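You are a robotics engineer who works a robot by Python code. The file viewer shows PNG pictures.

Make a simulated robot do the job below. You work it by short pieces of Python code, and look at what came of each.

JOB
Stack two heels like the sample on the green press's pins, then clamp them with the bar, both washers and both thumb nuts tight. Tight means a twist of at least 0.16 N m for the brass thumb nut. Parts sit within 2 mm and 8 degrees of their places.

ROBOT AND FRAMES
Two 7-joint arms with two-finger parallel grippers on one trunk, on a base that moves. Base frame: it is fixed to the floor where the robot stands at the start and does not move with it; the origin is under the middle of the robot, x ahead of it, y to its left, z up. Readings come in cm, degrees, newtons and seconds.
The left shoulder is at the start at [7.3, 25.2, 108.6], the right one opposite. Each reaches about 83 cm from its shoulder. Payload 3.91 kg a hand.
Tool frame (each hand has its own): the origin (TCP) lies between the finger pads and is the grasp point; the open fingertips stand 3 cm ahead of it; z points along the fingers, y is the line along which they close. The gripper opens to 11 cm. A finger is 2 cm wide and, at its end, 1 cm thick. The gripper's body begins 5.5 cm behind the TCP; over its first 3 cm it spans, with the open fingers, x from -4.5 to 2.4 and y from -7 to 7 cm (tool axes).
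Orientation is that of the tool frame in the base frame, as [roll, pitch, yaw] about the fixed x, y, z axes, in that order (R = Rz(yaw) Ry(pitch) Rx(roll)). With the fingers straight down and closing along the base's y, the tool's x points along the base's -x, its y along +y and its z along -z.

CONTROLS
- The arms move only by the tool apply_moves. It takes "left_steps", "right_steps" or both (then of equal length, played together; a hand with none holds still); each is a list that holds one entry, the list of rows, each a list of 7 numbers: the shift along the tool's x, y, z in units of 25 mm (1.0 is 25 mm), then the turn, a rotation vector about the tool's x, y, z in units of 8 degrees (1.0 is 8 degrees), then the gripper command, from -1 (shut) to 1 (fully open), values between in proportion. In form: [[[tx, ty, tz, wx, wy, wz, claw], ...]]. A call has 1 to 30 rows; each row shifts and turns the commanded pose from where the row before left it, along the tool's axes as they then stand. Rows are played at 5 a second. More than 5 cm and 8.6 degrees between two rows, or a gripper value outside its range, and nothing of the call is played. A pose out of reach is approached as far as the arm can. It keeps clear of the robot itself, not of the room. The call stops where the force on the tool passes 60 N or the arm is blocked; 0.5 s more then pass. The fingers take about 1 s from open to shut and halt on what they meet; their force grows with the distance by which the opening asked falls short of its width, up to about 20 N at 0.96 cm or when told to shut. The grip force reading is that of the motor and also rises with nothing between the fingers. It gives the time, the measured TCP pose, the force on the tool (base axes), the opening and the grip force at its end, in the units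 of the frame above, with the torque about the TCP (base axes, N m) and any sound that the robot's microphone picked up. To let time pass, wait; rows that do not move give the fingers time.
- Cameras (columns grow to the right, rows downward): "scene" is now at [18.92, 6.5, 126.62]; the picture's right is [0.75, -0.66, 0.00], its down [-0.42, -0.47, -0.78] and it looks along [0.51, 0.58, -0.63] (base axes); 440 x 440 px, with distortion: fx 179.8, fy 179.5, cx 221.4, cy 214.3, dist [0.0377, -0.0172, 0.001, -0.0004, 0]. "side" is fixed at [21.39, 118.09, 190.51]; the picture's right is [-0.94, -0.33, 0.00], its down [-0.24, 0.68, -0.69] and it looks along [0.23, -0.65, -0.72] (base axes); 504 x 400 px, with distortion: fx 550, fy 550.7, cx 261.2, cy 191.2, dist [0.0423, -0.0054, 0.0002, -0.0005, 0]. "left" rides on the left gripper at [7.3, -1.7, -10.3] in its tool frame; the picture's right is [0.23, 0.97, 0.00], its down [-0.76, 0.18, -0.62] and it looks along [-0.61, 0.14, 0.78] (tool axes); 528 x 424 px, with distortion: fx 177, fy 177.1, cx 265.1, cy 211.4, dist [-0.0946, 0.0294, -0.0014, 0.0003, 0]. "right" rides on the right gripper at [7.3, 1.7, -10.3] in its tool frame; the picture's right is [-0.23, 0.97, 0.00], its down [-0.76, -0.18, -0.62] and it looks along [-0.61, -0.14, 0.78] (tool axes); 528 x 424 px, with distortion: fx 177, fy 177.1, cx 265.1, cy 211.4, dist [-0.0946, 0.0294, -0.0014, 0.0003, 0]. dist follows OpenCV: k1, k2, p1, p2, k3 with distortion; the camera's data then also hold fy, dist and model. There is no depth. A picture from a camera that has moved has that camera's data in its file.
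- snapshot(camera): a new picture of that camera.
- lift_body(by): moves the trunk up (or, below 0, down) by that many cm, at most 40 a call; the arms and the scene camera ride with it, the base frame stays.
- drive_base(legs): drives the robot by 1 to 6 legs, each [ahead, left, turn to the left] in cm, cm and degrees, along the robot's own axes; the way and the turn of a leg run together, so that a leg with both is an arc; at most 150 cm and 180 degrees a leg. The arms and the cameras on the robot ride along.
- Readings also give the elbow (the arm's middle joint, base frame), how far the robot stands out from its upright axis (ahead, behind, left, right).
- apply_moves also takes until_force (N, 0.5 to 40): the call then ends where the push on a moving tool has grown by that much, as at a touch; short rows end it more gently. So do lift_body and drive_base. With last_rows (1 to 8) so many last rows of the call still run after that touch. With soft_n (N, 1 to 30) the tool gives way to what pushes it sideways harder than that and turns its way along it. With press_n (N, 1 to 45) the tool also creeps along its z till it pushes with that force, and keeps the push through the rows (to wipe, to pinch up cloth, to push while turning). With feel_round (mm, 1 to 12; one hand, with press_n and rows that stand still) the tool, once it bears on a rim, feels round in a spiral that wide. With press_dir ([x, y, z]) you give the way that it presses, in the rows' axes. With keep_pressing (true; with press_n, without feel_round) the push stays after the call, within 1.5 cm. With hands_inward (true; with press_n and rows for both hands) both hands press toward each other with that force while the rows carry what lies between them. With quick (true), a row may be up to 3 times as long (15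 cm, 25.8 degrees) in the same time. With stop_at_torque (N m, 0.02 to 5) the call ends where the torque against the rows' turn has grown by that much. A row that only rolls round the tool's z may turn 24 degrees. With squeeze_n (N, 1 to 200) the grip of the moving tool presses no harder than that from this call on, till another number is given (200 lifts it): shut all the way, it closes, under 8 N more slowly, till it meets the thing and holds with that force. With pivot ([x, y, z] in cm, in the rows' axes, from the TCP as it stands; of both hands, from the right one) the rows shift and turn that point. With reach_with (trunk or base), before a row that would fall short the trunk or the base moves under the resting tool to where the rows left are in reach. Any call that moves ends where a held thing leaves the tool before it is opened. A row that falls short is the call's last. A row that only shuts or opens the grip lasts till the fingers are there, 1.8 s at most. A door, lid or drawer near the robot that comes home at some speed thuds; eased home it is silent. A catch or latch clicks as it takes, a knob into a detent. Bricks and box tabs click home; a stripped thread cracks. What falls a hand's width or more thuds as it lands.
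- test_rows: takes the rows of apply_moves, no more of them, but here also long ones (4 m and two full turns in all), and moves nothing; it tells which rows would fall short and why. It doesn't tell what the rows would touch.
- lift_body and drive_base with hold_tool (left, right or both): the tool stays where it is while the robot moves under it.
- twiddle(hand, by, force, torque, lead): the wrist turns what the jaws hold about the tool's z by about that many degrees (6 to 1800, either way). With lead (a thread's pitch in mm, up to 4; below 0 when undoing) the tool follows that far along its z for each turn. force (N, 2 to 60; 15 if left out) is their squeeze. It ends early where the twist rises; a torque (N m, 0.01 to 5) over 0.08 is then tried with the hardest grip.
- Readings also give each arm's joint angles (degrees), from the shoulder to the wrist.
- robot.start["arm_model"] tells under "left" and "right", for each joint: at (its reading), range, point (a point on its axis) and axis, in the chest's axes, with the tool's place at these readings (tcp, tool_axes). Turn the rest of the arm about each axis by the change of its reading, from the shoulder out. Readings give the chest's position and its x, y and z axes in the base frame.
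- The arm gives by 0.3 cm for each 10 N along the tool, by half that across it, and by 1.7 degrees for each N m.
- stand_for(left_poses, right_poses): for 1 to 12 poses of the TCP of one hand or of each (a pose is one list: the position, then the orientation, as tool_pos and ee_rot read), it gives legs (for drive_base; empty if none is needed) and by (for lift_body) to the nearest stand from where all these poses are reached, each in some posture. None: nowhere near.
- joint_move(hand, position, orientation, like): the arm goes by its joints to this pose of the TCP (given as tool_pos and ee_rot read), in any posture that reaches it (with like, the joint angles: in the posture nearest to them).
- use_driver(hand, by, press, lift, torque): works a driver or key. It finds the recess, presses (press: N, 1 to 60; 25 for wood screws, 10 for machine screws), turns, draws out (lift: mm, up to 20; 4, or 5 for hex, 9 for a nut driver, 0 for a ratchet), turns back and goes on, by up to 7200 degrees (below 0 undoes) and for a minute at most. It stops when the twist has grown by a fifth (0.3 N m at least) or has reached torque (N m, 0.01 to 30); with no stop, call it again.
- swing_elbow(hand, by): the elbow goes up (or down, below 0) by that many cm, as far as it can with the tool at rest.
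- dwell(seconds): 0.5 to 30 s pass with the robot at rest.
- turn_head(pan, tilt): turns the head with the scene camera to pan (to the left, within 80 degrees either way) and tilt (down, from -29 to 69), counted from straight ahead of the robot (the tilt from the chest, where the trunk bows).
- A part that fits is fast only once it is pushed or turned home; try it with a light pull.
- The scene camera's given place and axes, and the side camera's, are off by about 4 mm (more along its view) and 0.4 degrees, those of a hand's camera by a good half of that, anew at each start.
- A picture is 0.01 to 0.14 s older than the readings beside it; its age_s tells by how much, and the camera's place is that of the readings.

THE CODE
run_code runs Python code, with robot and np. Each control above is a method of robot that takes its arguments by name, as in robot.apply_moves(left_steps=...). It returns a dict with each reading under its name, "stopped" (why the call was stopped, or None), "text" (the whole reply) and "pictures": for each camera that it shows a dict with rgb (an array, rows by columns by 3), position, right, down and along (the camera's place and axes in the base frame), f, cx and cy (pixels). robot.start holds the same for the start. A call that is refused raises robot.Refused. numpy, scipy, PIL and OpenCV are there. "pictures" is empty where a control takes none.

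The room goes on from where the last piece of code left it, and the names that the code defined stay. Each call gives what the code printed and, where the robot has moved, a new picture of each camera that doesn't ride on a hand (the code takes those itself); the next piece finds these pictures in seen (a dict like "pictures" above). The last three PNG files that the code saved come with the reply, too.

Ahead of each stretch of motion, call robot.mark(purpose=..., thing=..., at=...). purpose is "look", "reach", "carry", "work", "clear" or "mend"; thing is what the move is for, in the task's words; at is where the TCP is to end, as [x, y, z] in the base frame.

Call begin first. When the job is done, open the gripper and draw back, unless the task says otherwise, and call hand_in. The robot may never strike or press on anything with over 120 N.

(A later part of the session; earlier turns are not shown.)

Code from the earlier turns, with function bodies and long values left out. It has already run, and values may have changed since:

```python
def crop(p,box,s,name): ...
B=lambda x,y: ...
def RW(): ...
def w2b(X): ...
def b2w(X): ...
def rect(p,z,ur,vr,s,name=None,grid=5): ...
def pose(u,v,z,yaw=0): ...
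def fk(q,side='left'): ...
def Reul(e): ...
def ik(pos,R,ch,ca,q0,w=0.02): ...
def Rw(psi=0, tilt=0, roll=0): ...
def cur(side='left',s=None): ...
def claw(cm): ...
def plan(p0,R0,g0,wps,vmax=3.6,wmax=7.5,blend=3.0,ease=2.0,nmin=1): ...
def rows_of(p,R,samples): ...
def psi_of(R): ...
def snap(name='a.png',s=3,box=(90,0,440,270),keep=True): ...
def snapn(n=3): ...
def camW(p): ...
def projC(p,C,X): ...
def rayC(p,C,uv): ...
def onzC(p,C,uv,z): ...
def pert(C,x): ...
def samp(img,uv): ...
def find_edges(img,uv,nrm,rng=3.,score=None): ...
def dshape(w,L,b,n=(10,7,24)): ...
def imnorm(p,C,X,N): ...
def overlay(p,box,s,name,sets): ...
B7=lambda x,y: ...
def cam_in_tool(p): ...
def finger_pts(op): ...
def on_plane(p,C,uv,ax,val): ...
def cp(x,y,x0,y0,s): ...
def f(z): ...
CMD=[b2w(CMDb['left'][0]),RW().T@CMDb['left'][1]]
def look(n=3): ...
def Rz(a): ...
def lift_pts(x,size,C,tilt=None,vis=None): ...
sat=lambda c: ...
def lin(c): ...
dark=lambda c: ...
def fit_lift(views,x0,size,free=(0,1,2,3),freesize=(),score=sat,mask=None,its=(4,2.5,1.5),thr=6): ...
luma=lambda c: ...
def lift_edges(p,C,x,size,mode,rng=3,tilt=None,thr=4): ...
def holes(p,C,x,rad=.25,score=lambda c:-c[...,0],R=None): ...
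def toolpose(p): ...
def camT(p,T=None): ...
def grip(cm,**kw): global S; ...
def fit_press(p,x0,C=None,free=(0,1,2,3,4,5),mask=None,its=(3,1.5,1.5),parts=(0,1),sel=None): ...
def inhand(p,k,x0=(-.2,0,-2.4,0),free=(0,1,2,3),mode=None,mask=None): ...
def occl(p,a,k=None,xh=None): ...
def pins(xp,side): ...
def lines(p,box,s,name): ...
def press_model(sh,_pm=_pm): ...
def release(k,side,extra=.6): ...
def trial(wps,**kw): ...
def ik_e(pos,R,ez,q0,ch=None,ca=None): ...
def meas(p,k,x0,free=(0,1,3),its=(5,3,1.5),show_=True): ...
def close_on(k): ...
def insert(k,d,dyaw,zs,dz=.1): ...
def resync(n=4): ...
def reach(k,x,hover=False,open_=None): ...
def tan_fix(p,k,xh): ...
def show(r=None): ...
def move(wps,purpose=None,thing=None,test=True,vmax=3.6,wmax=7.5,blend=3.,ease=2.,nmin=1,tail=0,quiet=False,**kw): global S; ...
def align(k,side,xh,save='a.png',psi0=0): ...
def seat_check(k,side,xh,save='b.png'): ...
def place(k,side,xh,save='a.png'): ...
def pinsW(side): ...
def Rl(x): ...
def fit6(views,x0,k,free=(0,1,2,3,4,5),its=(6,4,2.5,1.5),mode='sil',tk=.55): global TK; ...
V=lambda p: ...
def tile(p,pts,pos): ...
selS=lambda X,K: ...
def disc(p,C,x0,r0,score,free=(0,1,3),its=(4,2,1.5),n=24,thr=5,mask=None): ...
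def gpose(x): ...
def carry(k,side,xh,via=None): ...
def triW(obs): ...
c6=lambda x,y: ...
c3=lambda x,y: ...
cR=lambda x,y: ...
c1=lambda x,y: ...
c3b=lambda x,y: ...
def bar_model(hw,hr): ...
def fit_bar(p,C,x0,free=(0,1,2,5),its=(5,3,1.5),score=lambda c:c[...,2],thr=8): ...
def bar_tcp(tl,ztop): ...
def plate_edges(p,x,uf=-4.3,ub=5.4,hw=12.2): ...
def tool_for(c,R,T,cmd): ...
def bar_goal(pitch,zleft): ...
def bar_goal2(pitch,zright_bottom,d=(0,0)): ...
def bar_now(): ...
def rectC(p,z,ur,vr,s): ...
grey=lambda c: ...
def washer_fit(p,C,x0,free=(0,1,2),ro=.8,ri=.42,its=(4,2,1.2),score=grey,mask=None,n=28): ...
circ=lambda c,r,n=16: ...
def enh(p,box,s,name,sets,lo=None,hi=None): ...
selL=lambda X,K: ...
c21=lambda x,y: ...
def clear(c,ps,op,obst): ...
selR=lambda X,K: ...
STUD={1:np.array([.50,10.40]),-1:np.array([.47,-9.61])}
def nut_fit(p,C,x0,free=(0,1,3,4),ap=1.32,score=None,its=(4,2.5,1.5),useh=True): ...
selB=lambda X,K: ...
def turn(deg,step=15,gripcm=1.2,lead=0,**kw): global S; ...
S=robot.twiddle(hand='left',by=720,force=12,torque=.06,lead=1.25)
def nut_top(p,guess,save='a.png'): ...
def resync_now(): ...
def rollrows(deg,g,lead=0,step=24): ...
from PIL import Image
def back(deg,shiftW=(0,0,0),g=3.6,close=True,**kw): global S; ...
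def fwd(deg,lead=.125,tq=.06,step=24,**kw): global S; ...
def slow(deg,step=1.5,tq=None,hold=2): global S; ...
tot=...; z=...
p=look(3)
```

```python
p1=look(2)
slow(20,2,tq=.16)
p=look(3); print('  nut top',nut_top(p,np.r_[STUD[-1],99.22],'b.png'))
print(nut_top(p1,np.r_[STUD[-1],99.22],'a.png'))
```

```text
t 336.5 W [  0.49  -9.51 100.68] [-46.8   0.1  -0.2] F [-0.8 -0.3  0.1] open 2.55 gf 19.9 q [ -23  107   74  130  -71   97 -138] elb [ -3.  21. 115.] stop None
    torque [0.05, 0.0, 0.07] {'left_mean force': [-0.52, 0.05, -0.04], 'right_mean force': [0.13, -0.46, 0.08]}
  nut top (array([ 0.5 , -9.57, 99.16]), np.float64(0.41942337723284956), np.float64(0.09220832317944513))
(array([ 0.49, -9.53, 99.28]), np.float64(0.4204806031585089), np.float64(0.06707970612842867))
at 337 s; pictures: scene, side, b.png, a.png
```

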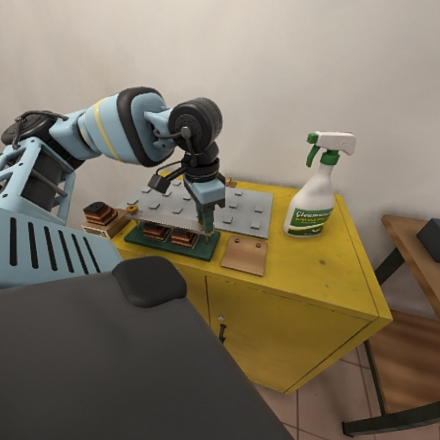

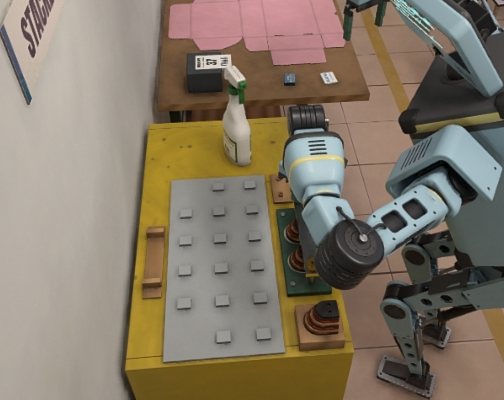

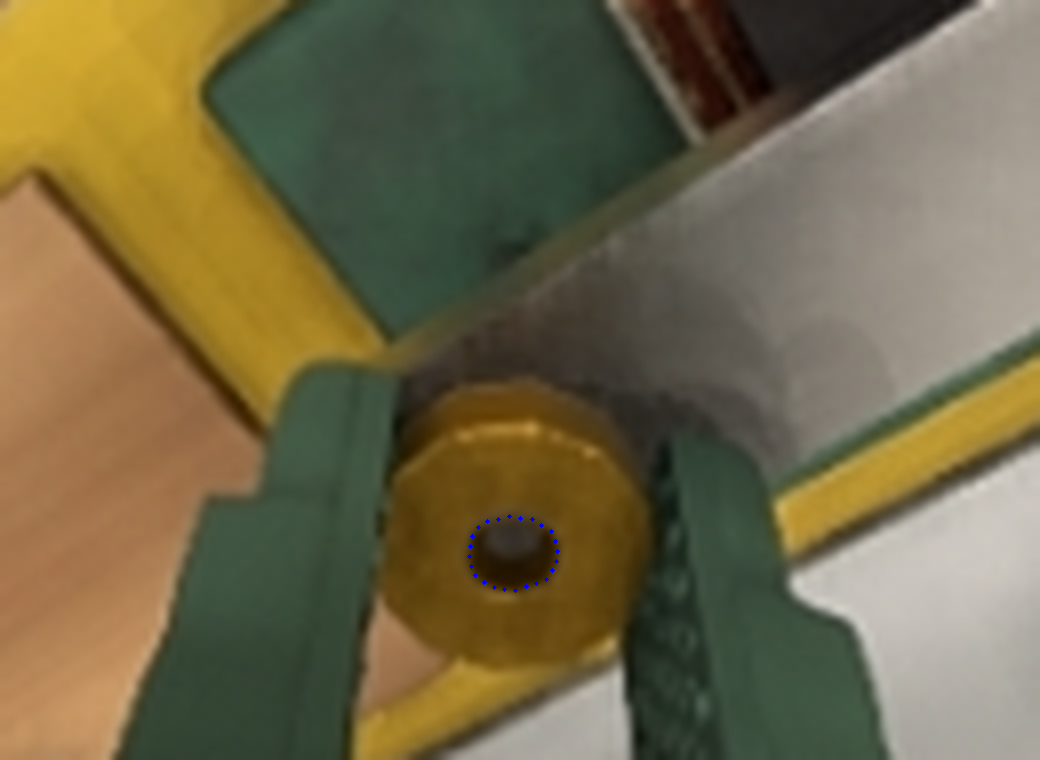

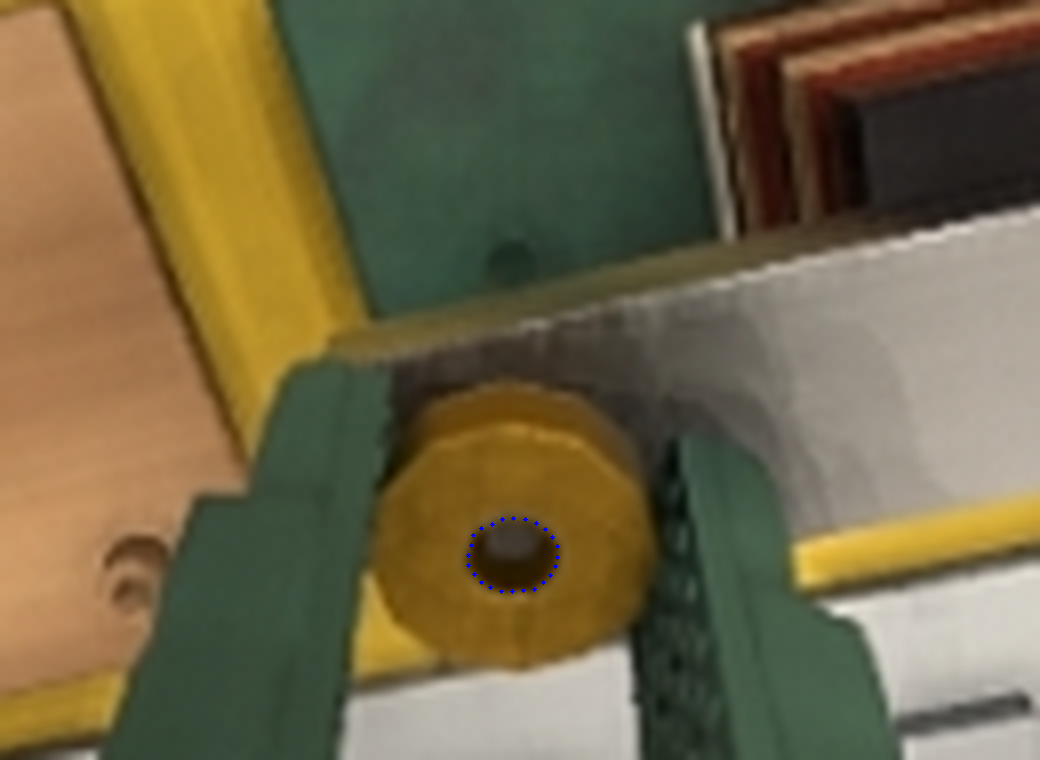

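```python
slow(10,2,tq=.24)
```

```text
t 338.8 W [  0.49  -9.52 100.68] [-56.5   0.2  -0.3] F [ 0.1  0.2 -0.4] open 2.54 gf 19.8 q [ -23  106   74  130  -71   97 -148] elb [ -3.  21. 115.] stop None
    torque [0.02, -0.02, 0.33] {'left_mean force': [-0.02, -0.16, 0.08], 'right_mean force': [-0.19, 0.14, -0.44]}
at 339 s; pictures: scene, side
```

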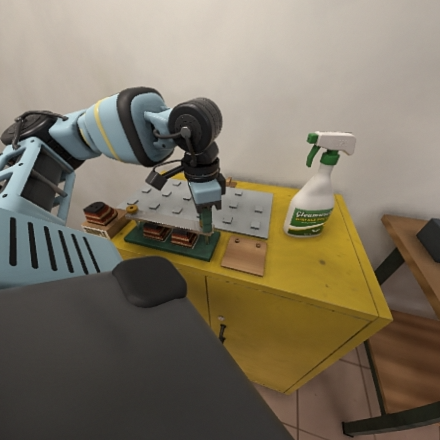

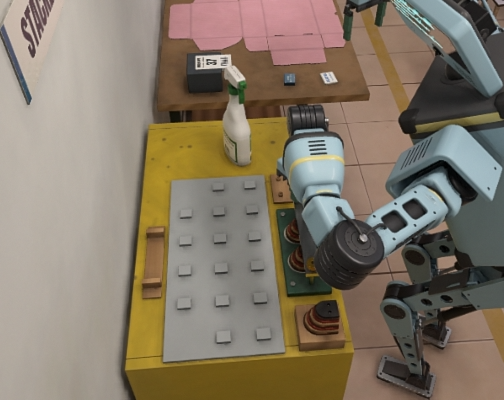

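```python
print([l for l in S['text'].split('\n') if 'sound' in l or 'crack' in l or 'hear' in l])
wps=[(np.r_[CMD[0][:2],105.],Rw(-56),3.6),(np.array([-7.,0.,115.]),Rw(-10,25),11.)]
sm=plan(CMD[0],CMD[1],3.6,wps,3.6,7.5,2.,2.,1); rows=rows_of(CMD[0],CMD[1],sm)
t=robot.test_rows(left_steps=[rows])['text']; print(len(rows),t)
assert 'every row' in t
robot.mark(purpose='clear',thing='right thumb nut',at=[float(x) for x in np.round(w2b(wps[-1][0]),1)])
grip(3.6)
move(wps,blend=2.)
p=look(4)
Image.fromarray(np.clip(p['rgb'],0,255).astype(np.uint8)).resize((1056,848),Image.LANCZOS).save('b.png')
ims=[robot.snapshot(camera='scene')['pictures']['scene']['rgb'].astype(float) for i in range(6)]
sc={'rgb':np.mean(ims,0).astype(np.uint8)}
crop(sc,(75,170,275,285),5,'c.png')
```

```text
[]
11 every row is in reach
t 339.4 W [  0.5   -9.53 100.68] [-57.1   0.1  -0.3] F [-0.1 -0.2 -0.7] open 3.64 gf 0.0 q [ -23  106   74  130  -71   97 -148] elb [ -3.  21. 115.] stop None
t 342.2 W [ -7.18   0.09 114.89] [-10.1  25.1  -0.1] F [-0.   0.7 -0.2] open 10.79 gf 0.1 q [  42  102   51  141  -57  115 -100] elb [-11.  27. 118.] stop None
    meas-cmd [-0.18  0.09 -0.11] [-0.05 -0.1  -0.08] 11 rows
at 342 s; pictures: scene, side, b.png, c.png
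```

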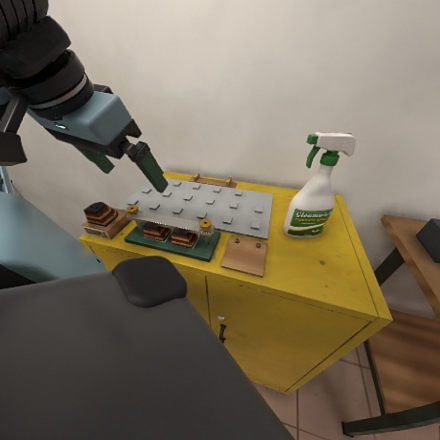

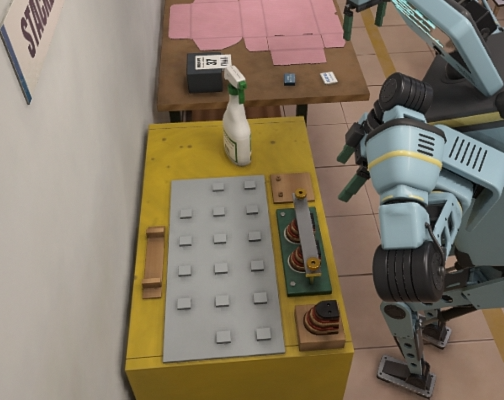

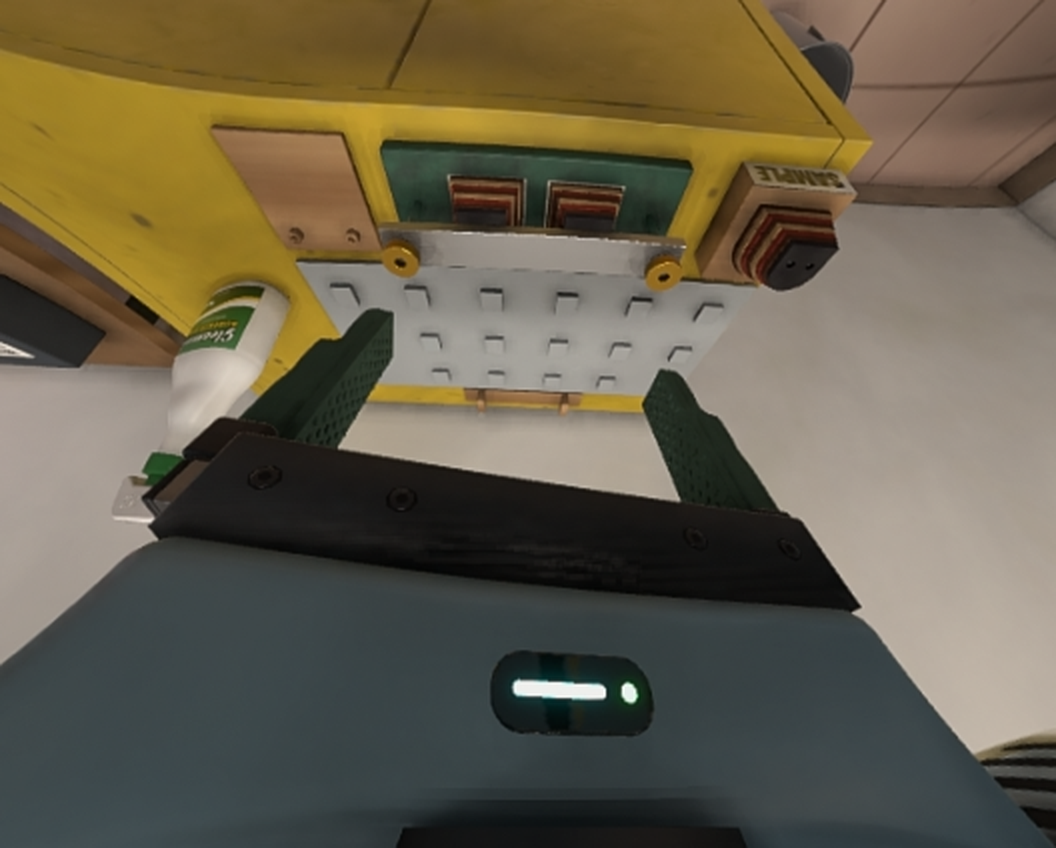

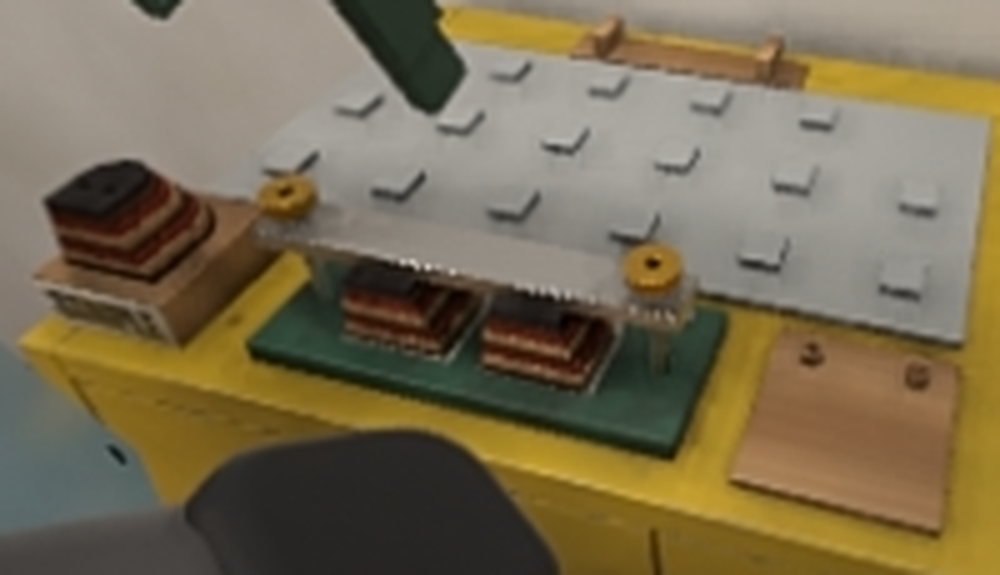

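```python
C=camT(p)
for s in (1,-1):
    h=disc(p,C,np.r_[STUD[s],99.18],.42,lambda c:-luma(c),its=(2.5,1.5,1.5)); print(s,np.round(h[0],2),h[1],h[2], nut_top(p,np.r_[STUD[s],99.18],None)[0])
im=Image.fromarray(np.clip(p['rgb'],0,255).astype(np.uint8)).crop((180,60,435,160)).rotate(180).resize((1530,600),Image.LANCZOS); im.save('a.png')
ims=[robot.snapshot(camera='side')['pictures']['side']['rgb'].astype(float) for i in range(6)]
crop({'rgb':np.mean(ims,0).astype(np.uint8)},(255,165,365,355),5,'c.png')
```

```text
1 [ 0.39 10.31 99.18  0.37] 0.1023068130025423 24 [ 0.51 10.38 99.04]
-1 [ 0.43 -9.65 99.18  0.38] 0.08744518970128479 24 [ 0.45 -9.66 99.16]
at 342 s; pictures: a.png, c.png
```

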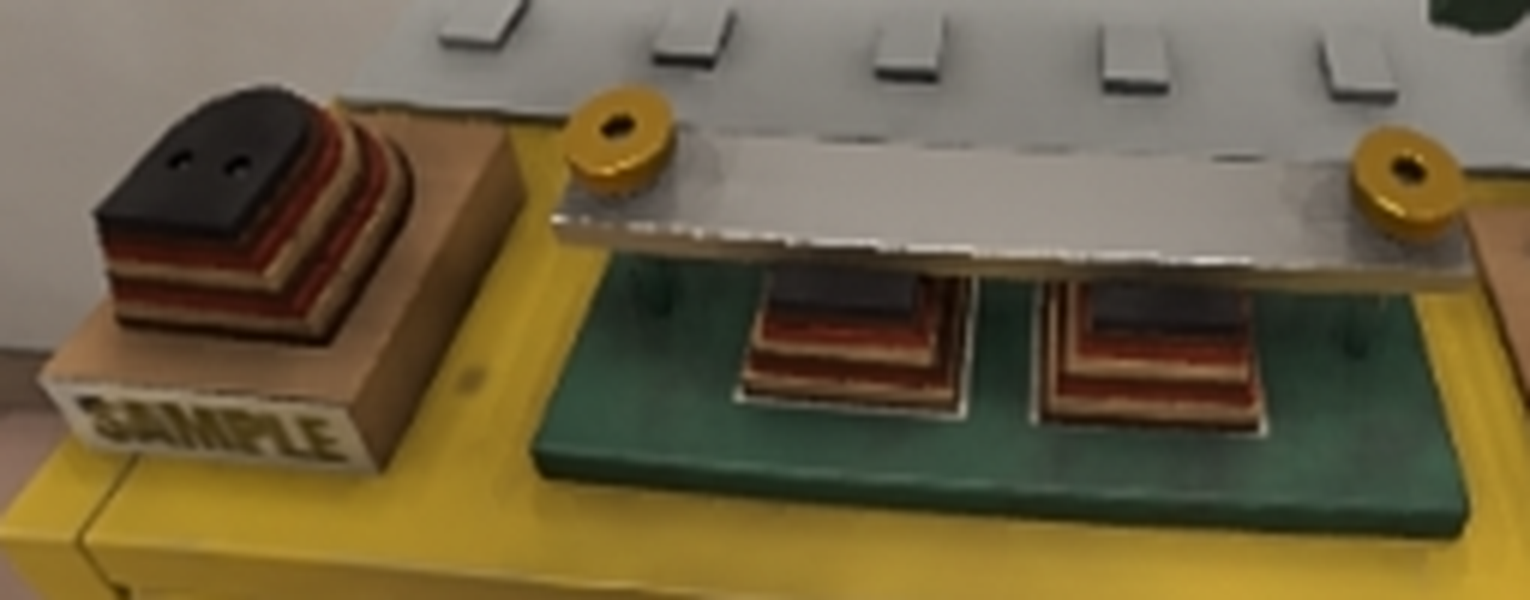

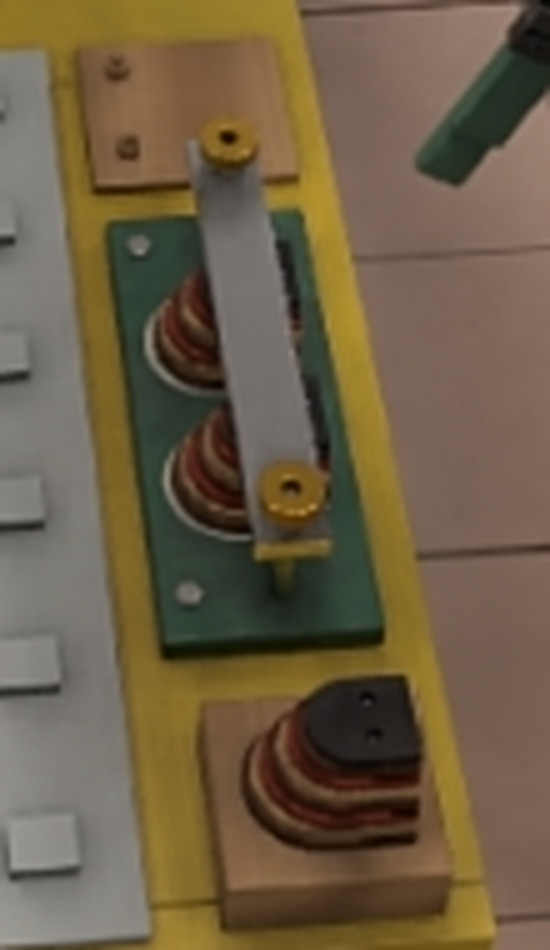

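Request:
hand_in()

```text
Handed in.
```

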